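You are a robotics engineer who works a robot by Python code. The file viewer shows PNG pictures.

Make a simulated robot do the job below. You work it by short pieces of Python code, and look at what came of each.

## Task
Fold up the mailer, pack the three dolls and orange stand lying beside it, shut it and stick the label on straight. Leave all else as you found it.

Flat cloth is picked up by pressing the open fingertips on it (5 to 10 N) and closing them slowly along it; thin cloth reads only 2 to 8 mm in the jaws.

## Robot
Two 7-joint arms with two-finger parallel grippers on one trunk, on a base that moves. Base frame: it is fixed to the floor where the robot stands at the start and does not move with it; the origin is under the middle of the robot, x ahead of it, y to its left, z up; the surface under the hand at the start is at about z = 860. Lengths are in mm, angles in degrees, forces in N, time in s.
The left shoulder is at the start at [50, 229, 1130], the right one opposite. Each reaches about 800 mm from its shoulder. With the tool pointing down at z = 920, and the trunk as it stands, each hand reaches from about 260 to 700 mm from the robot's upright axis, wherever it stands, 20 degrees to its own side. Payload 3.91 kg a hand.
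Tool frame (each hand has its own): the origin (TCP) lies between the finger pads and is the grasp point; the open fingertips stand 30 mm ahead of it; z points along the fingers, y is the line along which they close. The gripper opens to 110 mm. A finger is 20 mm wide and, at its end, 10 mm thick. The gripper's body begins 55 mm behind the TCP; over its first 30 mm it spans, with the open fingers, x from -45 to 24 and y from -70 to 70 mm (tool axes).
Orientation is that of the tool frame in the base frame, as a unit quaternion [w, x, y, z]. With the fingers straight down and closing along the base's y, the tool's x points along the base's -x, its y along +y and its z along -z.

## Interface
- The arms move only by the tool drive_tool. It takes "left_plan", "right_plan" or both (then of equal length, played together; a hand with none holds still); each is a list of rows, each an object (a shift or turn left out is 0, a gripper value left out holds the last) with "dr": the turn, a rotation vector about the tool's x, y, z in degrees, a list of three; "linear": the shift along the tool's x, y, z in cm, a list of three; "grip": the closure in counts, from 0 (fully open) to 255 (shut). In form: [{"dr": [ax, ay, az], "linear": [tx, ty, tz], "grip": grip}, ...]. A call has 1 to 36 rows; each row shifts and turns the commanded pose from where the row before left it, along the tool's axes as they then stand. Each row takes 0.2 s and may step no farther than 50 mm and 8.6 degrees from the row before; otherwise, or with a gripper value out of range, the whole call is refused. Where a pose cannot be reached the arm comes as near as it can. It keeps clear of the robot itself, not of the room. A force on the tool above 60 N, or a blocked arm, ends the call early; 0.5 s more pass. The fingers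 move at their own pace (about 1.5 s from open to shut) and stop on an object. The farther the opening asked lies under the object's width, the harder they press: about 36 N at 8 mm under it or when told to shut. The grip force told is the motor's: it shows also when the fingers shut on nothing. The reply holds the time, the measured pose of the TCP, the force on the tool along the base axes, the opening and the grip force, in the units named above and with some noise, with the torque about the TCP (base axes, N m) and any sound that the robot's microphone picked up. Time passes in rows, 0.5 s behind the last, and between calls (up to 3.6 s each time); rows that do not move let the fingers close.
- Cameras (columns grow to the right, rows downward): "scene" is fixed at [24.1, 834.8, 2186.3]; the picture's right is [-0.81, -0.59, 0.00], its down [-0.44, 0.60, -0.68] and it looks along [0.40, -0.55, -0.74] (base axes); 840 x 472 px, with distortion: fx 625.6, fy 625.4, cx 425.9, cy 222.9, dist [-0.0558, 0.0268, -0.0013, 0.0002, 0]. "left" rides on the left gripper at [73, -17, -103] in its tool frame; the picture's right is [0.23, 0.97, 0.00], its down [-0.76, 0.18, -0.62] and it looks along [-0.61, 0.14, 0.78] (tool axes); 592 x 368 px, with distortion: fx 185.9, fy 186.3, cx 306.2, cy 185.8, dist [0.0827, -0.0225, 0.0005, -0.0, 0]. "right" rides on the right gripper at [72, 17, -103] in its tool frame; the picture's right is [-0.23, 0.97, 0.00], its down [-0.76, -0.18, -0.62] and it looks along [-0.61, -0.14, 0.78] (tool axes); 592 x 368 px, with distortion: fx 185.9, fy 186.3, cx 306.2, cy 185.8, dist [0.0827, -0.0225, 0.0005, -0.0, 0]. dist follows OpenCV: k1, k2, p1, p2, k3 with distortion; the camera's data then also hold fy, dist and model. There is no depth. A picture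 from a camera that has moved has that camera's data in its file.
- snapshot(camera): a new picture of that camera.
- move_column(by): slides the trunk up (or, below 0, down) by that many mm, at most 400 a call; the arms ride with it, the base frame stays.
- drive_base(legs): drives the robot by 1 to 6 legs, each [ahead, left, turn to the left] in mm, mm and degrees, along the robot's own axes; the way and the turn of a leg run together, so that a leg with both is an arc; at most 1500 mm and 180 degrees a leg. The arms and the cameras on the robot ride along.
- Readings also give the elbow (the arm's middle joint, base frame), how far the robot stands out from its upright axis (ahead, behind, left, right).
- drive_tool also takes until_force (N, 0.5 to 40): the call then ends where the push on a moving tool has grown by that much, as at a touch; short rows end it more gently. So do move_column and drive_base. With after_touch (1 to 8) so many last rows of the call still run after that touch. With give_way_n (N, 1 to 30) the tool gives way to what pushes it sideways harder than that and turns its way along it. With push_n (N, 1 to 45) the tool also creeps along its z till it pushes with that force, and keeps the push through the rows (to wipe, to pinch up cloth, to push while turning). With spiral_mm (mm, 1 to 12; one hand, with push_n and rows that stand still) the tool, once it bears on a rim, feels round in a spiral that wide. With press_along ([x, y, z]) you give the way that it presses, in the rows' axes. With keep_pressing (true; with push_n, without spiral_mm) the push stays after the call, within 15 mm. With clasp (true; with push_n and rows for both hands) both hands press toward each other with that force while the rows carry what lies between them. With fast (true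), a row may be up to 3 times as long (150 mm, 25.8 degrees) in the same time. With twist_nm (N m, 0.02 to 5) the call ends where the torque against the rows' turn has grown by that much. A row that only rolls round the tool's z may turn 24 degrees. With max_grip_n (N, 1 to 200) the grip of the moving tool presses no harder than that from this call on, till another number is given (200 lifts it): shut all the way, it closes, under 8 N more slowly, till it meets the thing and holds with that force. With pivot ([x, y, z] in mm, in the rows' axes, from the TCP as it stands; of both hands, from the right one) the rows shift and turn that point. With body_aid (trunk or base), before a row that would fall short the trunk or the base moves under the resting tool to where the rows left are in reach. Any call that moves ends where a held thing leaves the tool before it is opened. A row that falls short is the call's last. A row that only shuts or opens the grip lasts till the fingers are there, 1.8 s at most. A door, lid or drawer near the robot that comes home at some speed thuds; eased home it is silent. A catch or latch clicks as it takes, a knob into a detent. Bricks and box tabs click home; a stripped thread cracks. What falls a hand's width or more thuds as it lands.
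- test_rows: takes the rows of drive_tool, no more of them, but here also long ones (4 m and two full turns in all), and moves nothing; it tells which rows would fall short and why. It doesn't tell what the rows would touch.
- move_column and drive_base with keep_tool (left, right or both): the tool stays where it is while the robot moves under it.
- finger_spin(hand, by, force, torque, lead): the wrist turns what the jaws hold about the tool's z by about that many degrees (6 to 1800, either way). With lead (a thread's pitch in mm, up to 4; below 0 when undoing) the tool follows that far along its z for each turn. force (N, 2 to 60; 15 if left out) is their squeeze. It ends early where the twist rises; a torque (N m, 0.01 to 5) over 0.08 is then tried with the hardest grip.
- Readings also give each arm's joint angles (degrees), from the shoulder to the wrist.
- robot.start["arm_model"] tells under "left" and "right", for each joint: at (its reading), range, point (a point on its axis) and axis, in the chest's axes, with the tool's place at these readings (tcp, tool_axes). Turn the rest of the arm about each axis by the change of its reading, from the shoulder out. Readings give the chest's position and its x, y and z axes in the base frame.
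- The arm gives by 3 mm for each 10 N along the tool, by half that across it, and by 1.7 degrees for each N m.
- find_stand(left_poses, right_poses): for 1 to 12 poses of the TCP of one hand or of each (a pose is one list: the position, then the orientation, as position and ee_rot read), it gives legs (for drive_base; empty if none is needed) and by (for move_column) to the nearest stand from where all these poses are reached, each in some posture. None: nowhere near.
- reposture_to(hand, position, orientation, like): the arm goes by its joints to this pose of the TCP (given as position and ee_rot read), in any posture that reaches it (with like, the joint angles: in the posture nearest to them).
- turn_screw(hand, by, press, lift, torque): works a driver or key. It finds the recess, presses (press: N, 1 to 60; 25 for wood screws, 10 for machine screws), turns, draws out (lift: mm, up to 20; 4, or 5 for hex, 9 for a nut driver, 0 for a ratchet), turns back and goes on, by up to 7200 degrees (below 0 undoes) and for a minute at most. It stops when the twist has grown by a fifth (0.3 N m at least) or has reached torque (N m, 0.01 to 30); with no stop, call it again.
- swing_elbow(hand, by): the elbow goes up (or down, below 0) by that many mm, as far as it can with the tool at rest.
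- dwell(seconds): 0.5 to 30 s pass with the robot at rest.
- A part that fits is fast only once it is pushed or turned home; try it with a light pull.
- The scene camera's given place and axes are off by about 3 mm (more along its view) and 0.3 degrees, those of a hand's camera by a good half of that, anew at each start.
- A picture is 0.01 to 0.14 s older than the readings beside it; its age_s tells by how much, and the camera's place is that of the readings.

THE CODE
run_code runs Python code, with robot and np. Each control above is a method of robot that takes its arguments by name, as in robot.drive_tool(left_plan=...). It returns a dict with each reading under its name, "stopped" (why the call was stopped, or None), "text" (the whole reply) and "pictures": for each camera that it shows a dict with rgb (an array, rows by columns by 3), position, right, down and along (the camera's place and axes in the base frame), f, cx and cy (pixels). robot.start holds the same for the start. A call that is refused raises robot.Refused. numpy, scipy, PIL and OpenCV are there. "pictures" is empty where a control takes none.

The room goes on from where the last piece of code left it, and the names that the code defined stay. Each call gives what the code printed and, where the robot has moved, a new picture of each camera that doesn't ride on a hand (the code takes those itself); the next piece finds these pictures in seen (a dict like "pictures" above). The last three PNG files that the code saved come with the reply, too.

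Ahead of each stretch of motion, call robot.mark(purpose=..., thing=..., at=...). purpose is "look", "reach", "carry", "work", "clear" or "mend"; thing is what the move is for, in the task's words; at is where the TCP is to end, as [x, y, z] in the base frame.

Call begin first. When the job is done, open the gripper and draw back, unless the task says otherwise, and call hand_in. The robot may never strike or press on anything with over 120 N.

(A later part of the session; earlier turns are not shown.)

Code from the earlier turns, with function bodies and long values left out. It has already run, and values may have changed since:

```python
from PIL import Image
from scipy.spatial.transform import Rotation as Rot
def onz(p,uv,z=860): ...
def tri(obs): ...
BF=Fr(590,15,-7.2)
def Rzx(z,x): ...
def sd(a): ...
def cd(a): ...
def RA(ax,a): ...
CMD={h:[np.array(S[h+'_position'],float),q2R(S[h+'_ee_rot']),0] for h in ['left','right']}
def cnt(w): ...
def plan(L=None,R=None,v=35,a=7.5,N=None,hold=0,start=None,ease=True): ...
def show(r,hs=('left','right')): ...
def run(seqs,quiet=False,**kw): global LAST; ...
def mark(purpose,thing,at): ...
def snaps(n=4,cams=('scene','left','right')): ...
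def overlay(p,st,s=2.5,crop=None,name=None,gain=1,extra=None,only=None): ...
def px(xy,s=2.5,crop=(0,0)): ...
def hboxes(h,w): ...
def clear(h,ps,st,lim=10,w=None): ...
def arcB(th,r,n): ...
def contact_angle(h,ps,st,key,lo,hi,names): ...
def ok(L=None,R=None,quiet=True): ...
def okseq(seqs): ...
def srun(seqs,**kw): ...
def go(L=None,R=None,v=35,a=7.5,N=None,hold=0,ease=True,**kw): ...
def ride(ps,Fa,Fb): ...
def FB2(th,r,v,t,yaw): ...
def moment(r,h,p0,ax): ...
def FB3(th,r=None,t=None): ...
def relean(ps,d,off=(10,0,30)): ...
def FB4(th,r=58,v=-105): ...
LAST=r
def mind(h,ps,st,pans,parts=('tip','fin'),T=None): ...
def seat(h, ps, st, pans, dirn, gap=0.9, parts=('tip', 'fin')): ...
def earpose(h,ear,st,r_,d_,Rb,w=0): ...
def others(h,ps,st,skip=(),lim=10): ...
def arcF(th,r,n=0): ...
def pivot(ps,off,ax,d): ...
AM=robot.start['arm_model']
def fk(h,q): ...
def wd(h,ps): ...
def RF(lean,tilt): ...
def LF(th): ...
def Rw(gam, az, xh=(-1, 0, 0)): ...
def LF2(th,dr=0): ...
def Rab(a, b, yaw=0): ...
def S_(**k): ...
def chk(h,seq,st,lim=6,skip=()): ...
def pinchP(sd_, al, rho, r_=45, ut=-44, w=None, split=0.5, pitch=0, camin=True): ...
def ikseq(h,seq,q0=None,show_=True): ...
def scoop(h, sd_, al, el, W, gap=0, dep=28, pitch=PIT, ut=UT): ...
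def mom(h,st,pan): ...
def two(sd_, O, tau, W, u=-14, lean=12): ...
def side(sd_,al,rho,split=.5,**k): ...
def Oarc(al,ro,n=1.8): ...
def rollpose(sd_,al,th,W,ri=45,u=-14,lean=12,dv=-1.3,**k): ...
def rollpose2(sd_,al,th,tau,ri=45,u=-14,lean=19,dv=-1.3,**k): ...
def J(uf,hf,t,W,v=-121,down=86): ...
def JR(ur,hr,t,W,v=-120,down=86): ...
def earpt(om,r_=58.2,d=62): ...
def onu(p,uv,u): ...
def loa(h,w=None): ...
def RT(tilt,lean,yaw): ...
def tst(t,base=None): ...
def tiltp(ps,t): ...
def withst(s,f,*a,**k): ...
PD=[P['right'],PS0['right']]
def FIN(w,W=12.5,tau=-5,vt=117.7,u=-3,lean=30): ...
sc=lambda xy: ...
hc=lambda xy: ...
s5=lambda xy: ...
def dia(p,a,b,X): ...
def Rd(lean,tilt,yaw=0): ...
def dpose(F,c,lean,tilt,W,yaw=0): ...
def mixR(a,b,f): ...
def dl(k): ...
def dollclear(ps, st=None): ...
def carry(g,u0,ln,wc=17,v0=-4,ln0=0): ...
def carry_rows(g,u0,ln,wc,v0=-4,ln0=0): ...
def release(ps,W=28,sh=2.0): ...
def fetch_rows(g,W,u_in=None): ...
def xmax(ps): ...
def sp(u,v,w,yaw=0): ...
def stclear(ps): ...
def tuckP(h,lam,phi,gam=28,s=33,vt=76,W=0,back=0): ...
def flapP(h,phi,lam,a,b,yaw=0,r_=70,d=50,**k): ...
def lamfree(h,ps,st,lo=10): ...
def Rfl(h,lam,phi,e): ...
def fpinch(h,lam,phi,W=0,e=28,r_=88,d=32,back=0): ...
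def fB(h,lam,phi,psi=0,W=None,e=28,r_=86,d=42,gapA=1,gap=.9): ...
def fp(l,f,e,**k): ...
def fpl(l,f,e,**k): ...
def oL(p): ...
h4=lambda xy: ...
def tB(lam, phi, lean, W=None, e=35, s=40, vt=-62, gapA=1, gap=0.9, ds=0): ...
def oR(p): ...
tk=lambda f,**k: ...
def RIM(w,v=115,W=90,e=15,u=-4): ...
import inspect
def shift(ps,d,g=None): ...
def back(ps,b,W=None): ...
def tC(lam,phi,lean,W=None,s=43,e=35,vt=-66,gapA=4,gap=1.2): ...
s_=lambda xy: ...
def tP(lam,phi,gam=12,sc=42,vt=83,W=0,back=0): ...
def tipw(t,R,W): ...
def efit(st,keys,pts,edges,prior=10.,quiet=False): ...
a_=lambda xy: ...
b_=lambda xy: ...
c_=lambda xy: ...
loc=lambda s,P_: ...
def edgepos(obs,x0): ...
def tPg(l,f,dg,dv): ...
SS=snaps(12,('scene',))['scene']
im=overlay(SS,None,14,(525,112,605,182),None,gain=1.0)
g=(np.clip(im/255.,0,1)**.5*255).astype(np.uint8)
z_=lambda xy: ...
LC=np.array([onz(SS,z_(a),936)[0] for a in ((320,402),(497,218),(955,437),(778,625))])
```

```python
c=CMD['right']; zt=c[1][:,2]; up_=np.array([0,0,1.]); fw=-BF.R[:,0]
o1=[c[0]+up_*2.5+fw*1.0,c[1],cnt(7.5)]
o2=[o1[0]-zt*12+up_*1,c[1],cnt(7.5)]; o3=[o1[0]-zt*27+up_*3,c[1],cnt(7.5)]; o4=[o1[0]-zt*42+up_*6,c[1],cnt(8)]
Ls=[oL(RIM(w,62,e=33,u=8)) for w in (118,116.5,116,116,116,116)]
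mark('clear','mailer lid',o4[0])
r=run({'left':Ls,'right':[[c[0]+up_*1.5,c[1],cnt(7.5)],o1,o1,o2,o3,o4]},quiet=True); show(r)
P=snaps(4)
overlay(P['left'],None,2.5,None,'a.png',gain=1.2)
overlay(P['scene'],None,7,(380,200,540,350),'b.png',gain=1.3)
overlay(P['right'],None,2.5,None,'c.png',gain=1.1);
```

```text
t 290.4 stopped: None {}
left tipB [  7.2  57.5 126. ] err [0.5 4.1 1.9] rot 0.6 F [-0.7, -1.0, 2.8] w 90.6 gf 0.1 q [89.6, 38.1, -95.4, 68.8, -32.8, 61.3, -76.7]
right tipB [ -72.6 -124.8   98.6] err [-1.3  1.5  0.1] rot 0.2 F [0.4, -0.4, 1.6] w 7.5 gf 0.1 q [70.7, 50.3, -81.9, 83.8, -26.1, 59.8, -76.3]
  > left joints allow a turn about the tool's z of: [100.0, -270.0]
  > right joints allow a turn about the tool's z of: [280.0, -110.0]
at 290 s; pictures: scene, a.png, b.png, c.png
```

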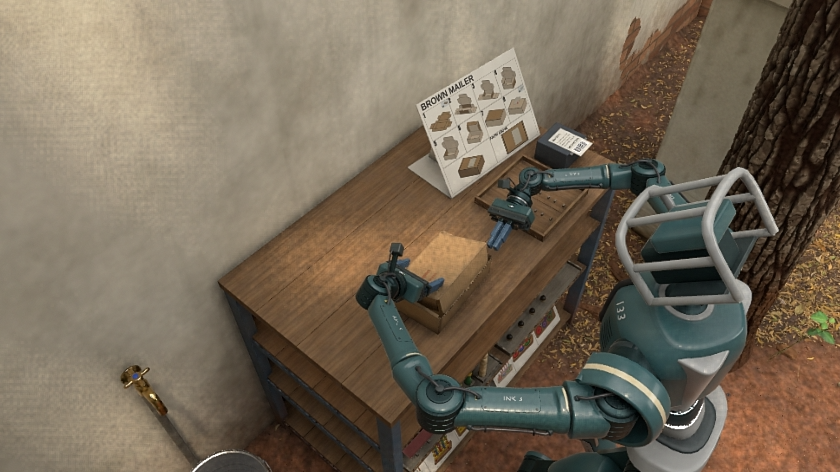

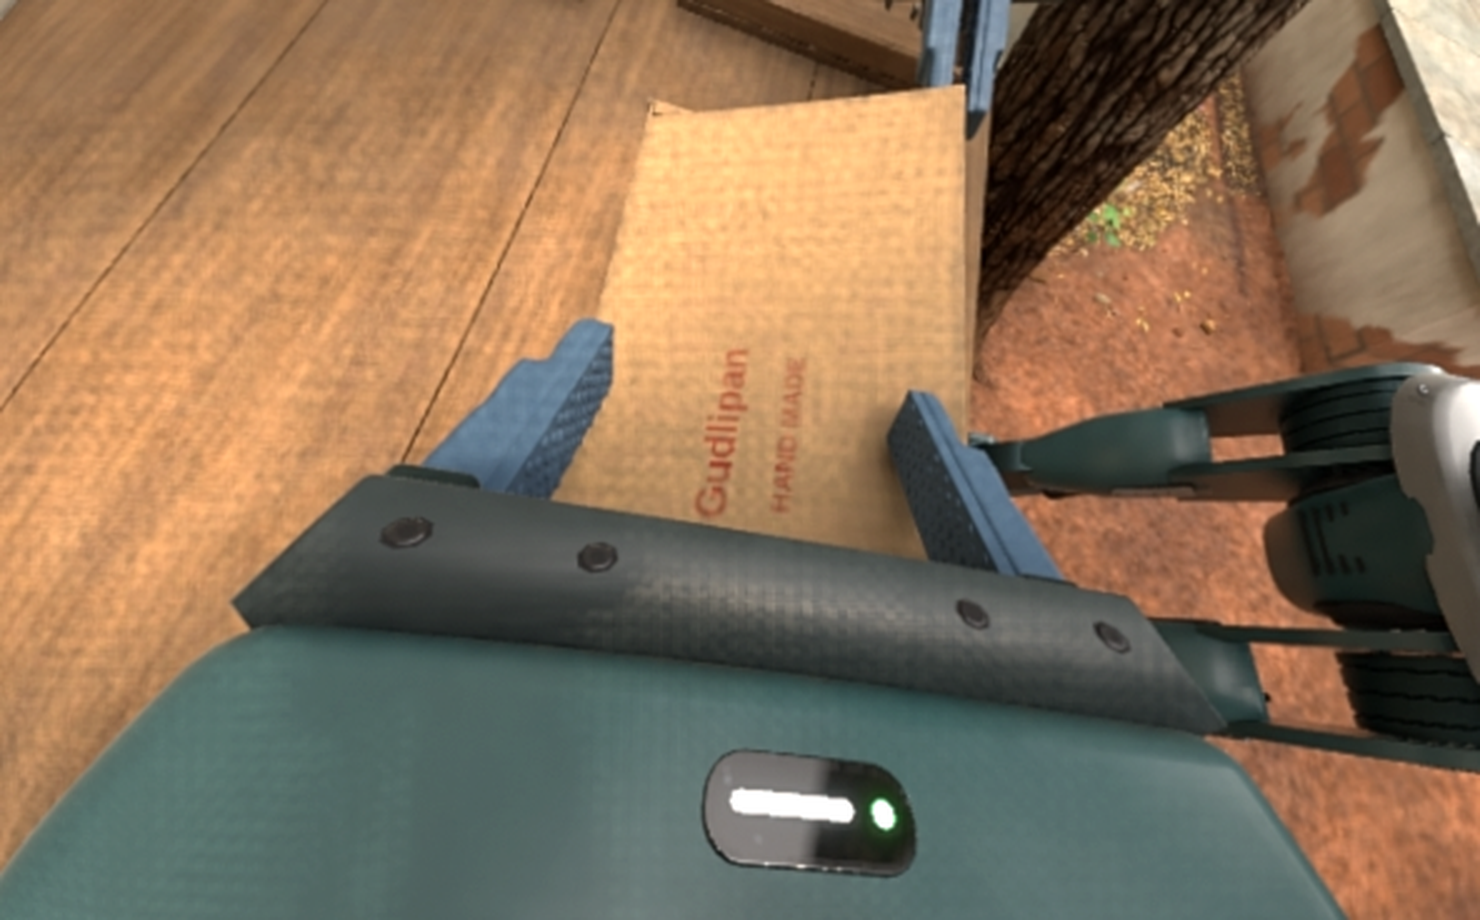

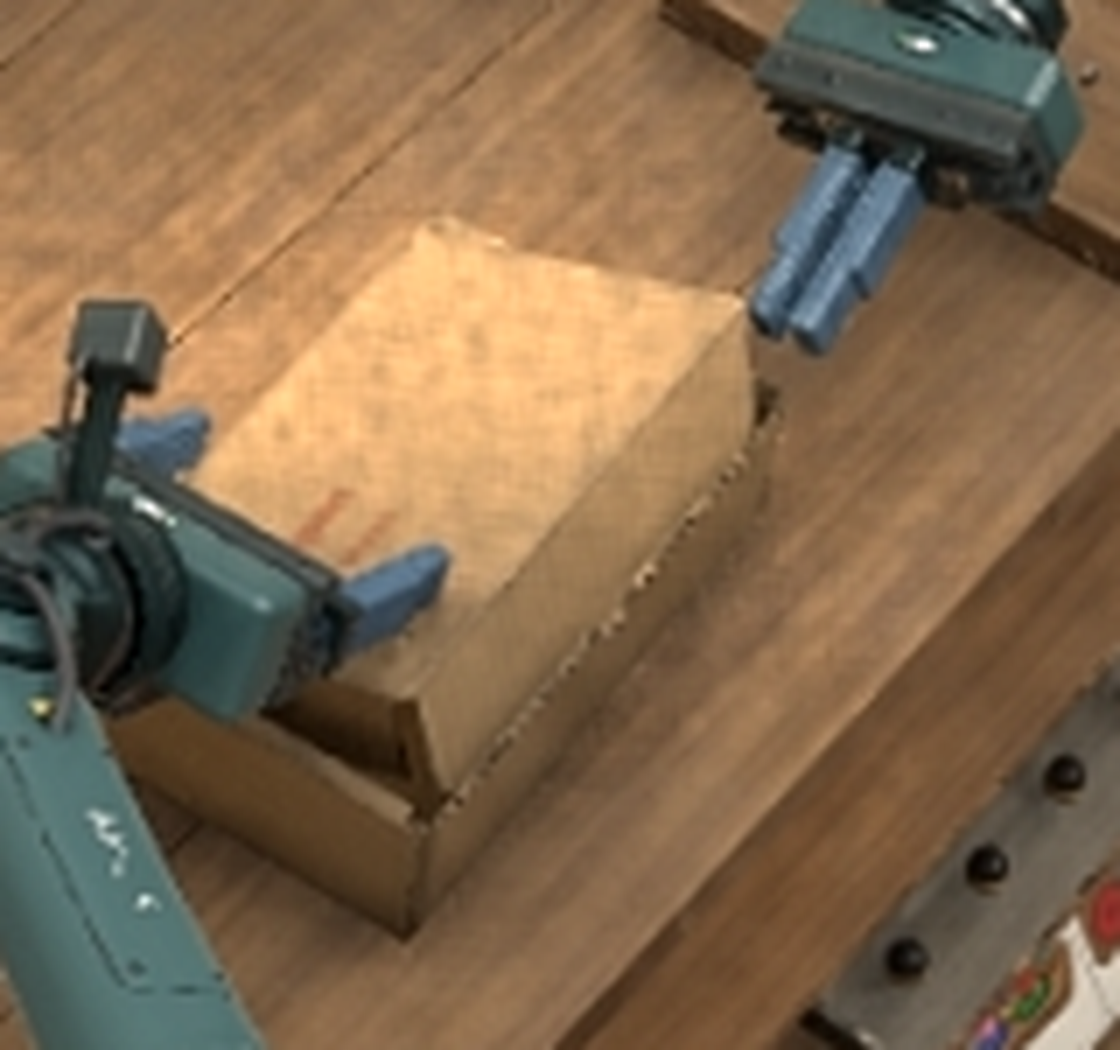

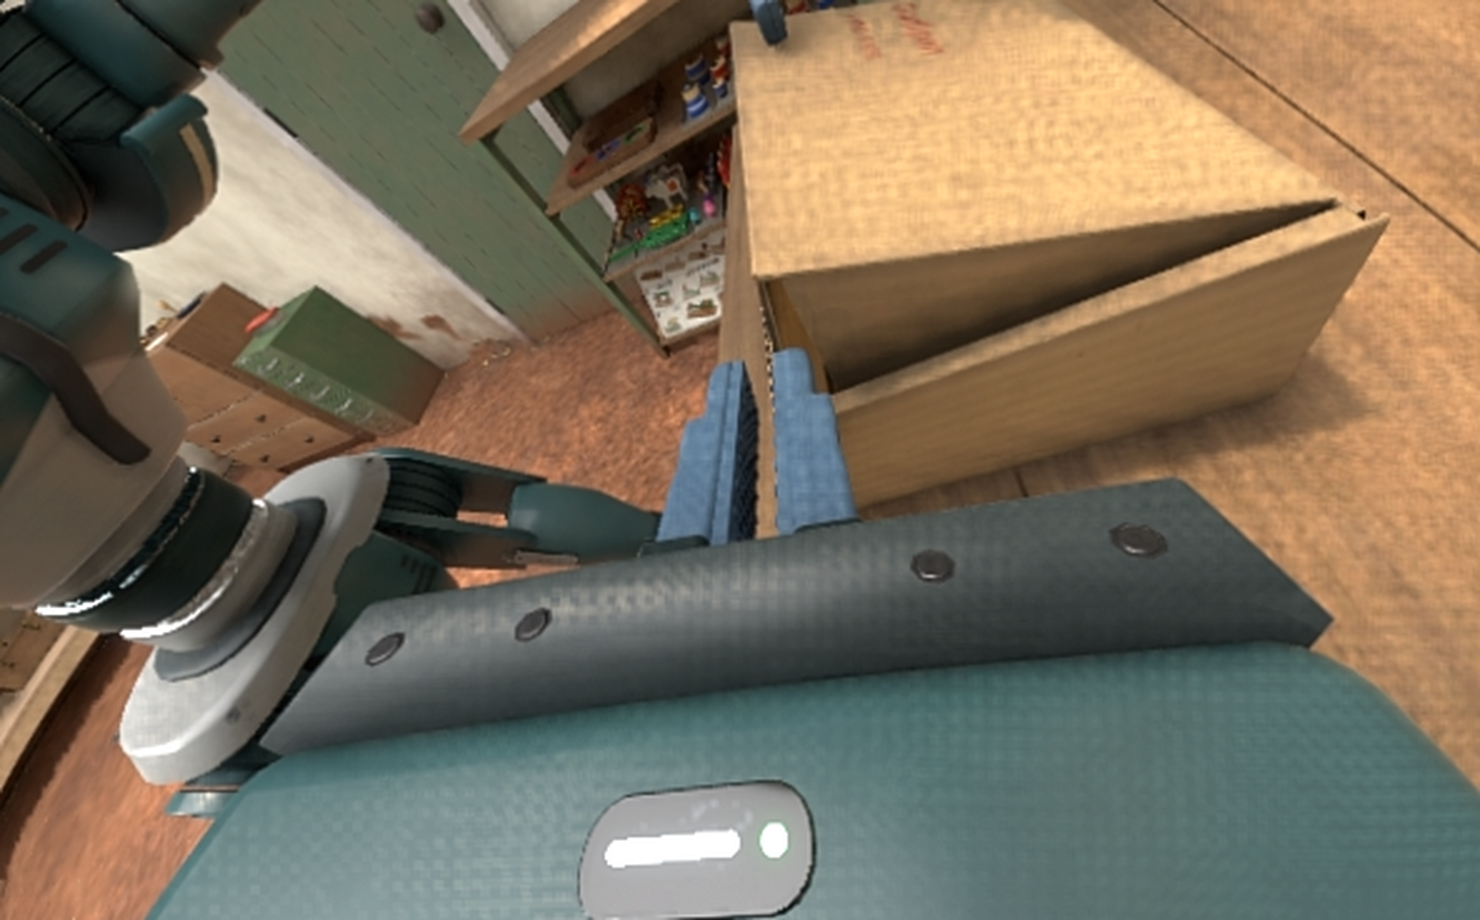

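```python
Ls=[oL(RIM(w,62,e=33,u=u)) for w,u in ((108,5.5),(99,3),(90,1.5),(82,.5),(75,0),(69,0),(64,0),(60,0))]
mark('work','mailer lid',Ls[-2][0])
r=run({'left':Ls},until_force=9); print(r['left_ft_torque'])
P=snaps(5)
overlay(P['left'],None,2.5,None,'a.png',gain=1.2)
overlay(P['scene'],None,7,(380,200,540,350),'b.png',gain=1.3)
overlay(P['right'],None,2.5,None,'c.png',gain=1.1);
```

```text
t 293.4 stopped: stopped in row 8 (left hand): the force on the tool changed by as much as was asked; the commanded pose now lies on the row's line, as far along as the tool got {}
left tipB [ 0.4 56.3 78.1] err [ 1.5  2.8 10. ] rot 0.6 F [0.3, -0.1, 3.1] w 90.8 gf 0.0 q [84.0, 38.8, -94.8, 70.3, -34.3, 57.5, -80.6]
right tipB [ -72.4 -124.7   98.8] err [-1.1  1.6  0.3] rot 0.2 F [0.7, 0.9, 0.8] w 7.5 gf 0.1 q [70.7, 50.2, -81.9, 83.7, -26.1, 59.9, -76.3]
  > left joints allow a turn about the tool's z of: [100.0, -280.0]
  > stopped in row 8 (left hand): the force on the tool changed by as much as was asked; the commanded pose now lies on the row's line, as far along as the tool got
[-0.11, -0.15, -0.05]
at 293 s; pictures: scene, a.png, b.png, c.png
```

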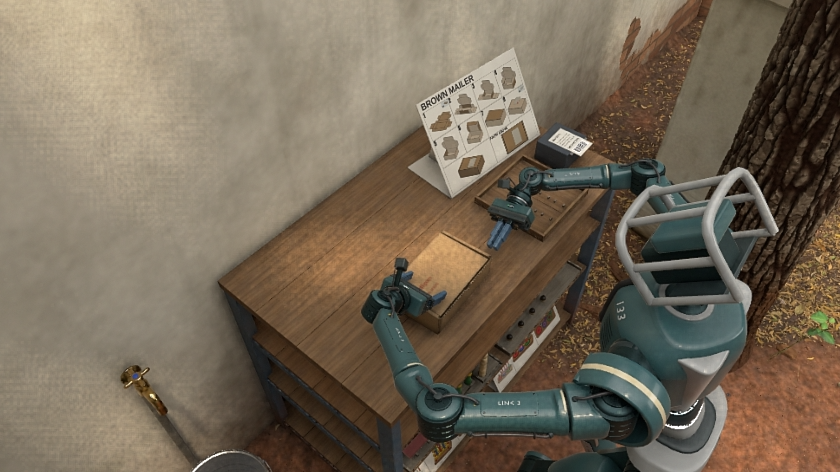

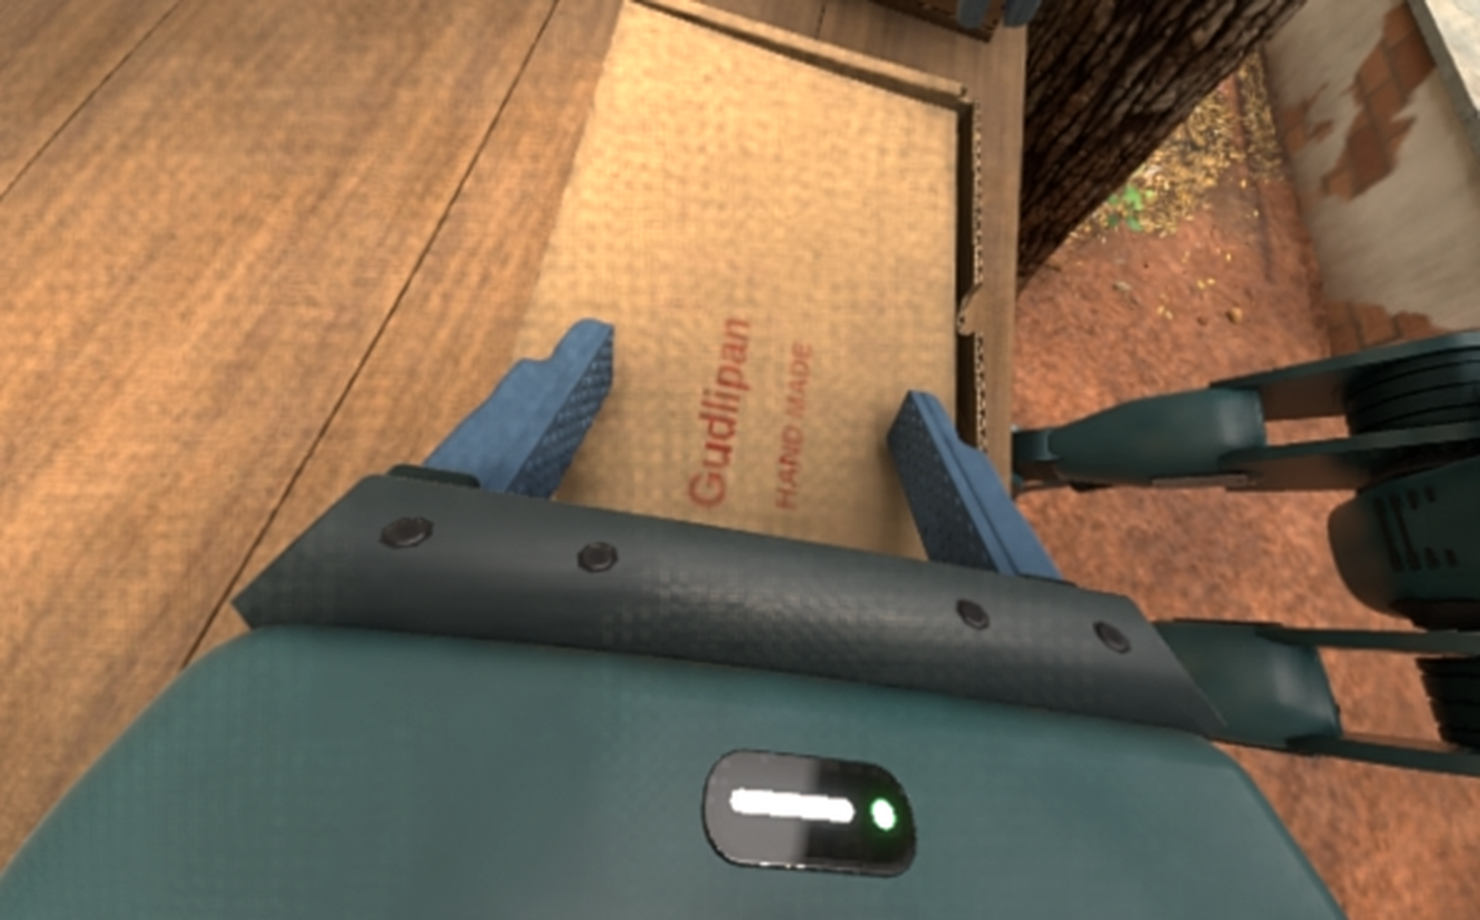

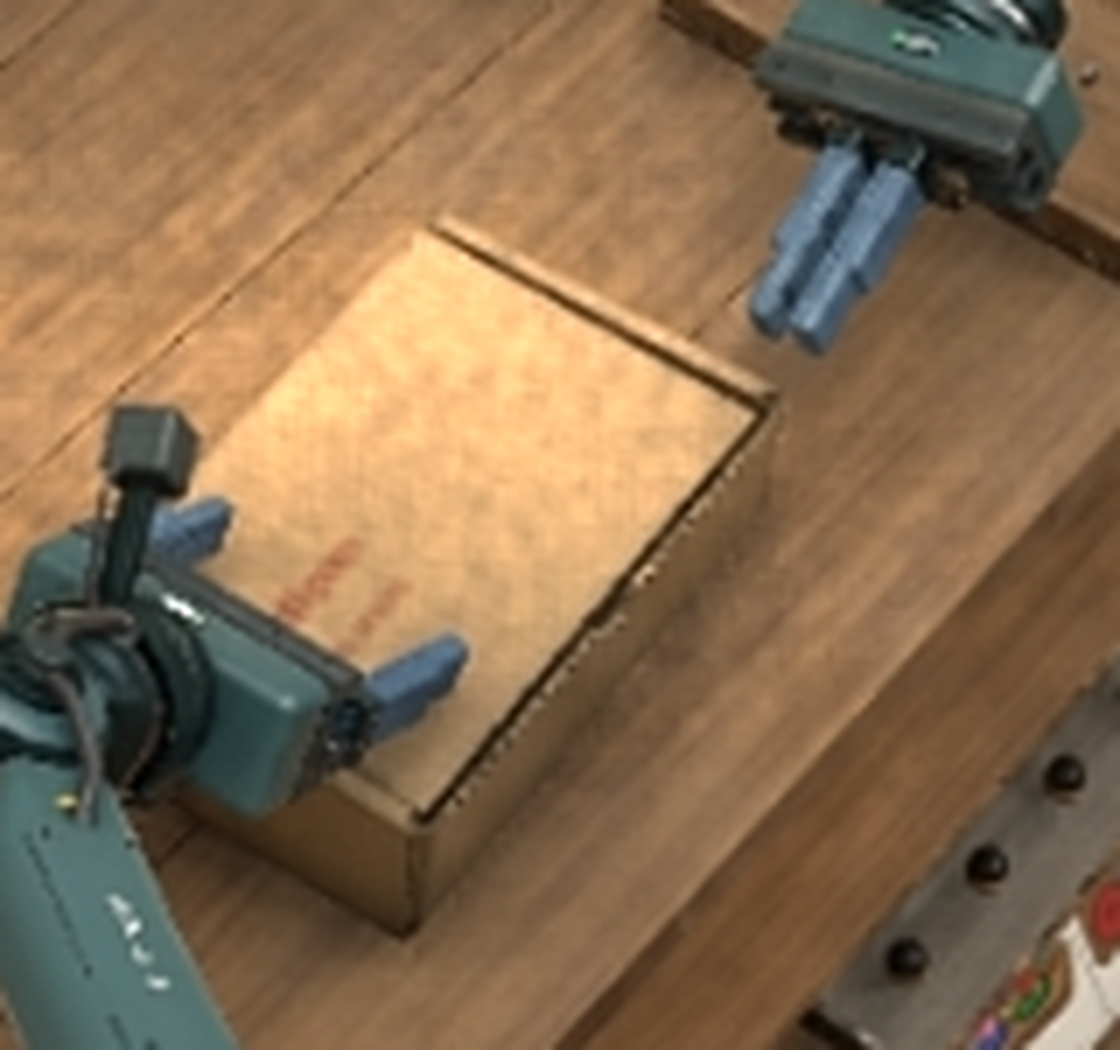

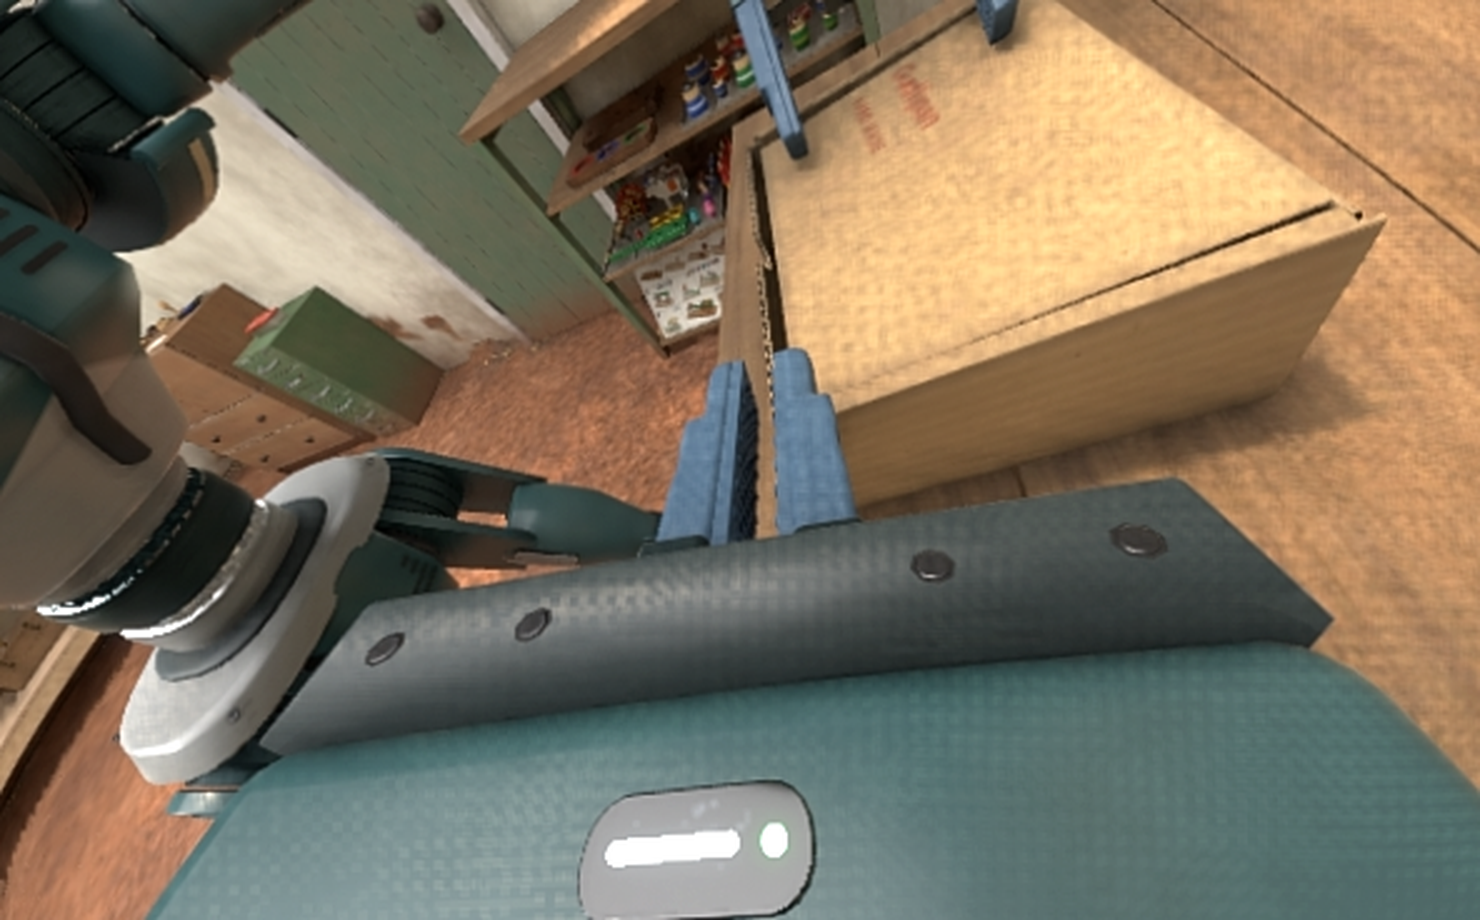

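```python
def RL(yaw,e,side): # tool ahead, tilted down by e, jaws upright, camera to the left (1) or right (-1)
    return RA([0,0,1],yaw)@Rzx([cd(e),0,-sd(e)],[0,side,0])
def tipP(t,R,W): return [np.array(t,float)-30*R[:,2],R,cnt(W)]
LN=(LC[2]+LC[3])/2; ld=np.array([cd(-3.4),sd(-3.4),0])
print(np.array(AM['right']['range']).round(0).tolist())
for side in (1,-1):
    R1=RL(-3.4,14,side); pre=tipP(LN-ld*30+[0,0,10],R1,24); gr=tipP(LN+ld*18,R1,0)
    pl=tipP(BF.W((-40,-20,84)),RL(0,20,side),0)
    print(side,np.degrees(Rot.from_matrix(CMD['right'][1].T@R1).magnitude()))
    mid=lambda a,b,t:[a[0]*(1-t)+b[0]*t+[0,0,50*np.sin(np.pi*t)],mixR(a[1],b[1],t),0]
    ikseq('right',[mid(CMD['right'],pre,t) for t in (.25,.5,.75)]+[pre,gr]+[mid(gr,pl,t) for t in (.33,.66)]+[pl])
print(LAST['stands out'])
```

```text
[[-66.0, 170.0], [-23.0, 147.0], [-147.0, 147.0], [2.0, 144.0], [-164.0, 164.0], [-115.0, 115.0], [-172.0, 172.0]]
1 111.38422753629193
[ 75.  73. -78. 100. -45.  53. -74.] 0.0 [ 156. -521. 1114.]
[ 76.  92. -78. 108. -58.  44. -82.] 0.0 [  58. -540. 1140.]
[  71.  106.  -85.  108.  -56.   21. -108.] 0.0 [ -11. -534. 1160.]
[ 120.  115. -132.   95.  -24.   10. -172.] 0.1 [ -44. -518. 1068.]
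[ 135.  108. -147.   88.  -22.    8. -172.] 2.8 [   2. -528. 1066.]
[  80.   95. -101.  125.  -10.  -33. -172.] 1.0 [  42. -540. 1135.]
[  86.   59. -105.  135.    1.  -76. -172.] 0.0 [ 226. -484. 1120.]
[  83.   13. -105.  111.    9.  -95. -164.] 0.0 [ 352. -283. 1093.]
-1 133.52805092326395
[ 66.  74. -85.  96.   2.  50. -79.] 0.0 [ 145. -522. 1098.]
[ 63.  92. -89. 102.  30.  44. -81.] 0.0 [  58. -540. 1134.]
[ 60. 102. -93. 102.  54.  37. -79.] 0.0 [   9. -537. 1161.]
[ 59. 105. -94.  95.  73.  22. -71.] 0.0 [  -3. -534. 1168.]
[ 60.  97. -92.  87.  72.  19. -70.] 0.0 [  35. -540. 1145.]
[  18.   97.  -43.  125.  164.   34. -160.] 0.9 [  55. -539. 1167.]
[  70.   60.  -96.  134.  164.   75. -172.] 26.4 [ 209. -489. 1076.]
[  64.   16.  -95.  110.  164.   94. -172.] 31.6 [ 322. -297. 1005.]
[626.0, 295.0, 471.0, 519.0]
at 293 s; pictures: none, as the robot has not moved
```

```python
def midp(a,b,t,h=50,d=(0,0,0)): return [a[0]*(1-t)+b[0]*t+(np.array([0,0,h])+d)*np.sin(np.pi*t),mixR(a[1],b[1],t),b[2]]
for side in (1,-1):
  for e in (14,22):
    R1=RL(-3.4,e,side); pre=tipP(LN-ld*30+[0,0,10],R1,24); gr=tipP(LN+ld*18,R1,0); lf=tipP(LN+ld*10+[0,0,70],R1,0)
    pl=tipP(BF.W((-40,-20,84)),RL(0,20,side),0); pu_=shift(pl,(0,0,60))
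    W=[midp(CMD['right'],pre,t) for t in np.linspace(0,1,9)[1:]]+[gr,lf]+[midp(lf,pu_,t,10) for t in np.linspace(0,1,11)[1:]]+[pl]
    print(side,e,ok(None,W))
```

```text
right hand would fall short: row 18, 19, 20, 21 (row 18: joint 1, 2 at its end (1 is at the shoulder); short by 9.0 mm and 0.0 degrees; another posture of the arm reaches the last pose; with body_aid the robot looks for a place from which the rows are in reach)
1 14 False
right hand would fall short: row 18, 19, 20, 21 (row 18: joint 1, 2 at its end (1 is at the shoulder); short by 6.0 mm and 0.0 degrees; another posture of the arm reaches the last pose; with body_aid the robot looks for a place from which the rows are in reach)
1 22 False
-1 14 True
-1 22 True
at 293 s; pictures: scene
```

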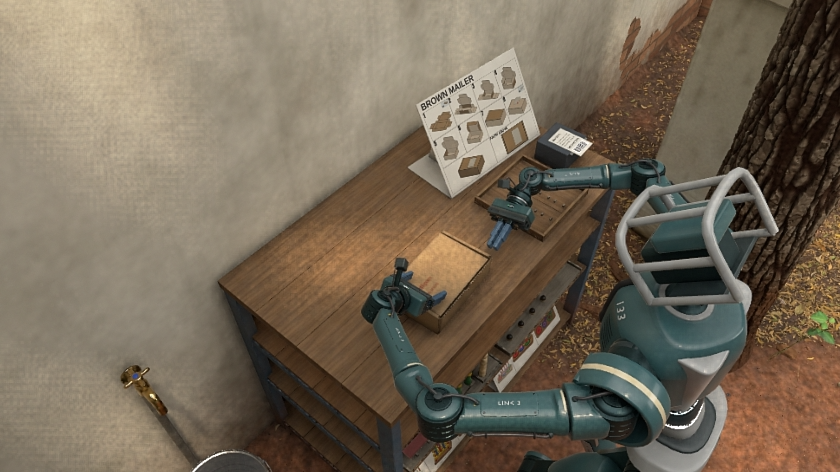

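```python
print('tree foot',onz(SS,np.array([[725,205.],[655,186.]]),0).round(0))
R1=RL(-3.4,10,-1); pre=tipP(LN-ld*24+[0,0,6],R1,24)
c0=CMD['right']
W=[midp(c0,pre,t,42,(-25,0,0)) for t in np.linspace(0,1,13)[1:]]
for w,t in zip(W,np.linspace(0,1,13)[1:]): w[2]=c0[2]+(pre[2]-c0[2])*t
W=[oR(w) for w in W]
sq=plan(None,W,v=38,a=7.8)
def corners(h,q):
    B=hboxes(h,110*(1-q[2]/255)); return {k:np.array([[a,b_,c] for a in b[0] for b_ in b[1] for c in b[2]])@q[1].T+q[0] for k,b in B.items()}
for q in sq['right']:
    C=np.vstack(list(corners('right',q).values())); print((q[0]+30*q[1][:,2]).round(0),'zmin',C[:,2].min().round(0),'xmax',C[:,0].max().round(0),clear('right',q,S_(lid=90,tuck=90),lim=8)[:1])
lf=plan([oL(RIM(100,70,e=33,u=0))],None,N=5)['left']
sq['left']=lf+[lf[-1]]*(len(sq['right'])-5)
gr=tipP(LN+ld*18,R1,0); l2=tipP(LN+ld*10+[0,0,70],R1,0); pl=tipP(BF.W((-40,-20,84)),RL(0,20,-1),0); pu_=shift(pl,(0,0,60))
print(ok(None,W+[gr,l2]+[midp(l2,pu_,t,10) for t in np.linspace(0,1,11)[1:]]+[pl]))
mark('reach','label',pre[0])
r=srun(sq,quiet=True); show(r); print(r['right_elbow'])
P=snaps(6)
overlay(P['left'],None,2.5,None,'a.png',gain=1.2)
overlay(P['scene'],None,4,(360,90,660,350),'b.png',gain=1.3)
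overlay(P['right'],None,2.5,None,'c.png',gain=1.1);
```

```text
tree foot [[   79. -1743.     0.]
 [  412. -1663.     0.]]
[ 493. -112.  964.] zmin 937.0 xmax 571.0 []
[ 488. -137.  972.] zmin 938.0 xmax 559.0 []
[ 482. -165.  979.] zmin 939.0 xmax 545.0 []
[ 477. -193.  986.] zmin 940.0 xmax 531.0 []
[ 472. -222.  992.] zmin 940.0 xmax 516.0 []
[ 468. -250.  997.] zmin 937.0 xmax 500.0 []
[ 464. -280. 1000.] zmin 932.0 xmax 485.0 []
[ 461. -309. 1003.] zmin 927.0 xmax 476.0 []
[ 458. -339. 1003.] zmin 923.0 xmax 473.0 []
[ 456. -369. 1002.] zmin 920.0 xmax 469.0 []
[ 455. -399. 1000.] zmin 916.0 xmax 466.0 []
[ 454. -429.  995.] zmin 912.0 xmax 464.0 []
[ 454. -460.  990.] zmin 908.0 xmax 461.0 []
[ 454. -490.  983.] zmin 905.0 xmax 459.0 []
[ 454. -521.  975.] zmin 902.0 xmax 457.0 []
[ 454. -552.  966.] zmin 897.0 xmax 456.0 []
[ 454. -582.  956.] zmin 893.0 xmax 457.0 []
[ 454. -608.  947.] zmin 890.0 xmax 457.0 []
[ 454. -622.  942.] zmin 888.0 xmax 458.0 []
True
t 297.7 stopped: None {}
left tipB [ -1.1  62.  107.9] err [ 0.3  0.4 -0. ] rot 0.4 F [0.1, -0.1, 0.4] w 90.8 gf 0.2 q [87.6, 40.0, -94.5, 71.7, -34.7, 60.0, -76.6]
right tipB [-113.8 -649.6   80.8] err [ 0.6 -0.7  0.3] rot 0.1 F [-0.5, -0.7, -0.2] w 24.6 gf 0.1 q [41.1, 102.6, -82.7, 92.1, 81.1, 32.2, -75.2]
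  > left joints allow a turn about the tool's z of: [100.0, -280.0]
  > right joints allow a turn about the tool's z of: [240.0, -100.0]
[21.2, -535.4, 1173.8]
at 298 s; pictures: scene, a.png, b.png, c.png
```

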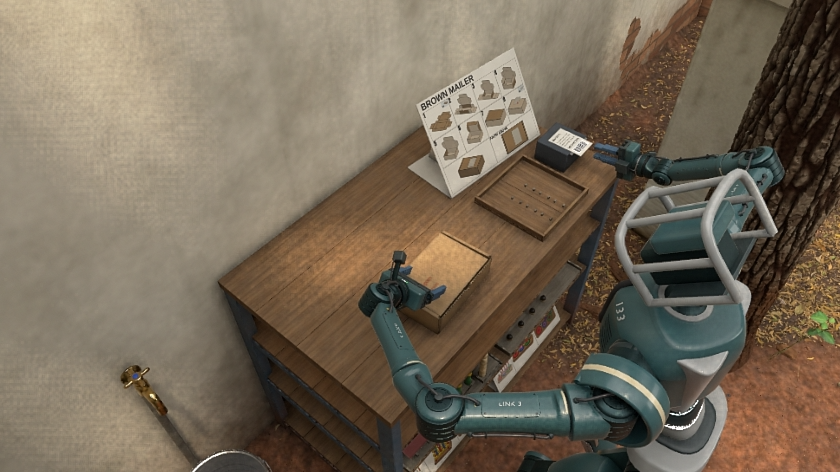

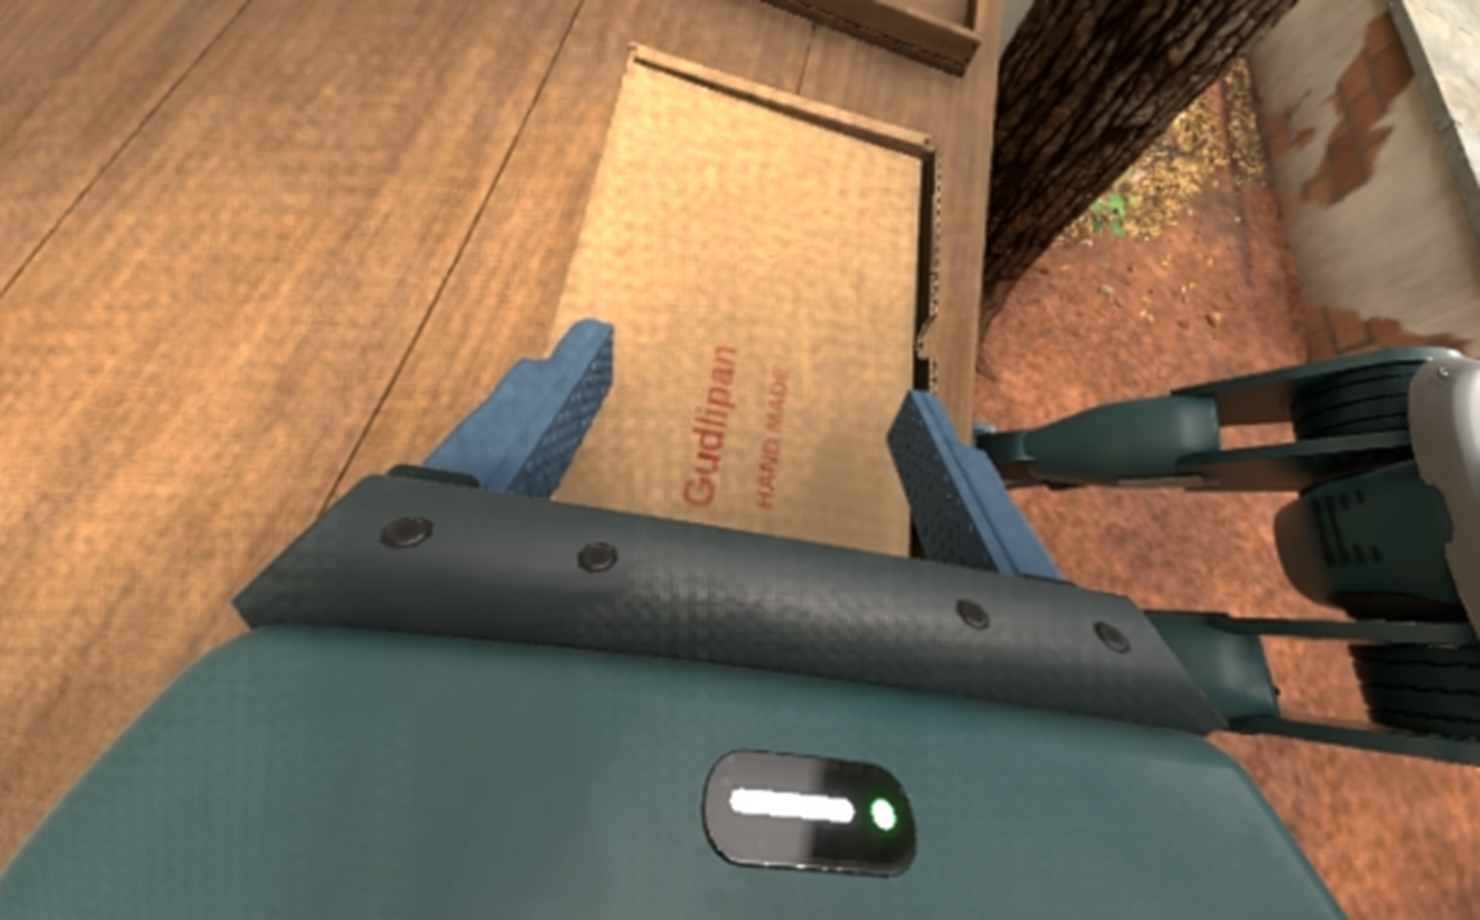

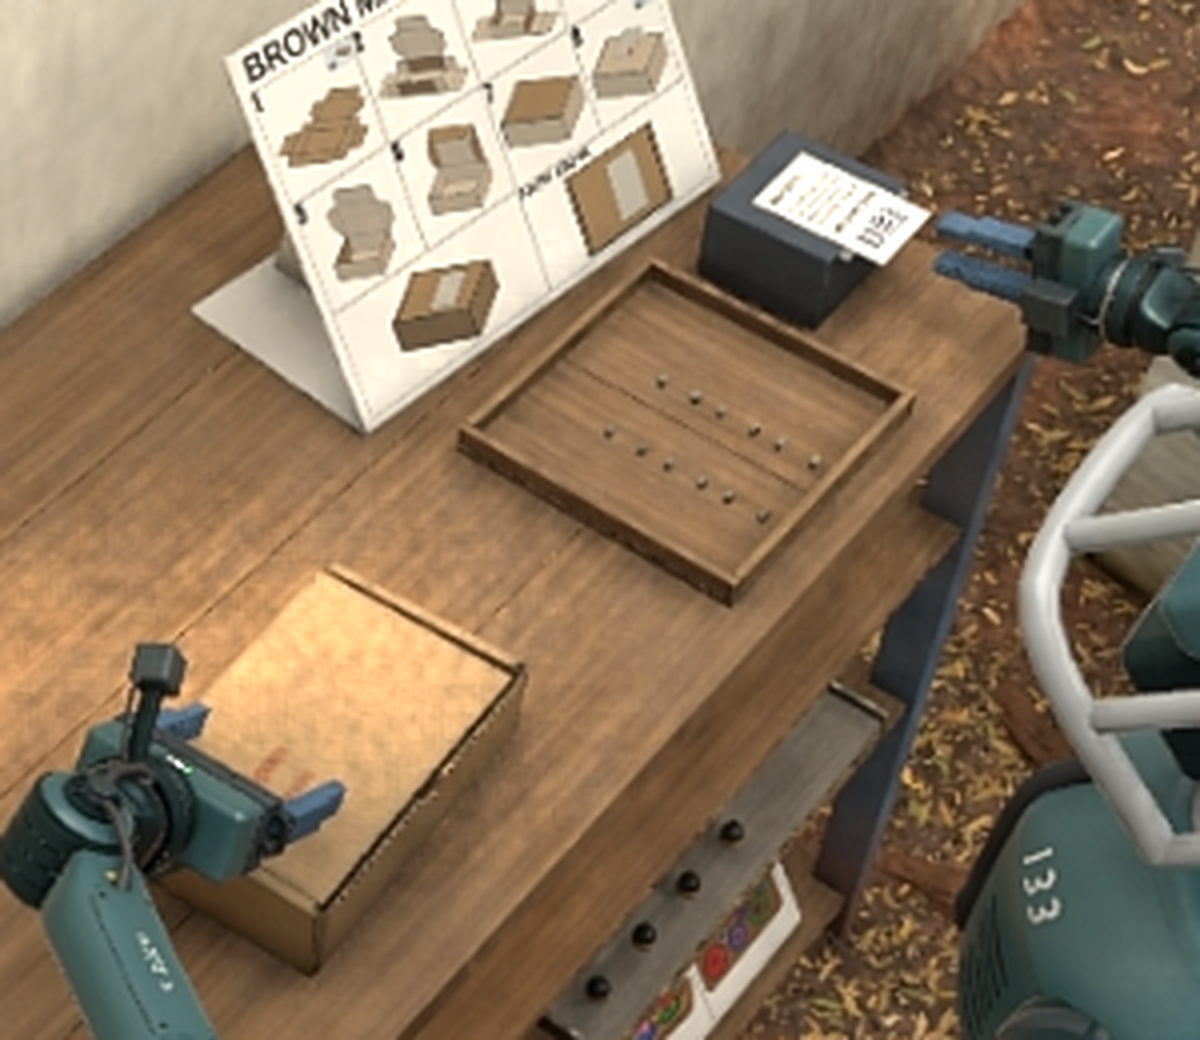

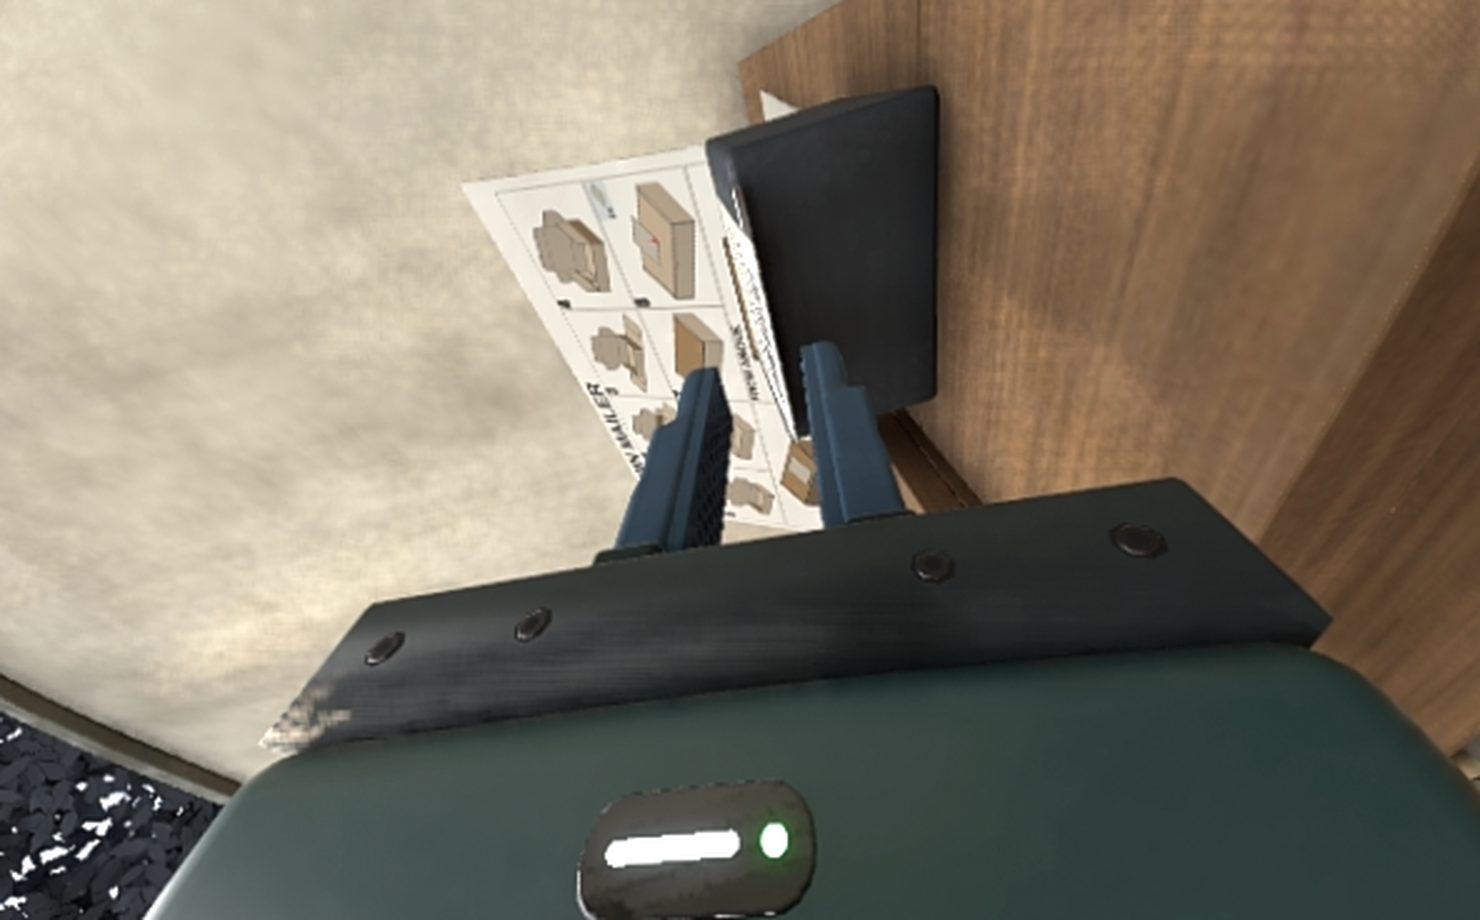

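```python
PR=snaps(10,('right',))['right']
ex=[(LC[i],LC[(i+1)%4]) for i in range(4)]
overlay(PR,None,8,(265,50,345,190),'a.png',extra=ex)
overlay(PR,None,8,(265,50,345,190),'b.png')
im=overlay(PR,None,10,(195,55,305,160),None); Image.fromarray(np.rot90(im,-1).copy()).save('c.png')
```

```text
at 298 s; pictures: a.png, b.png, c.png
```

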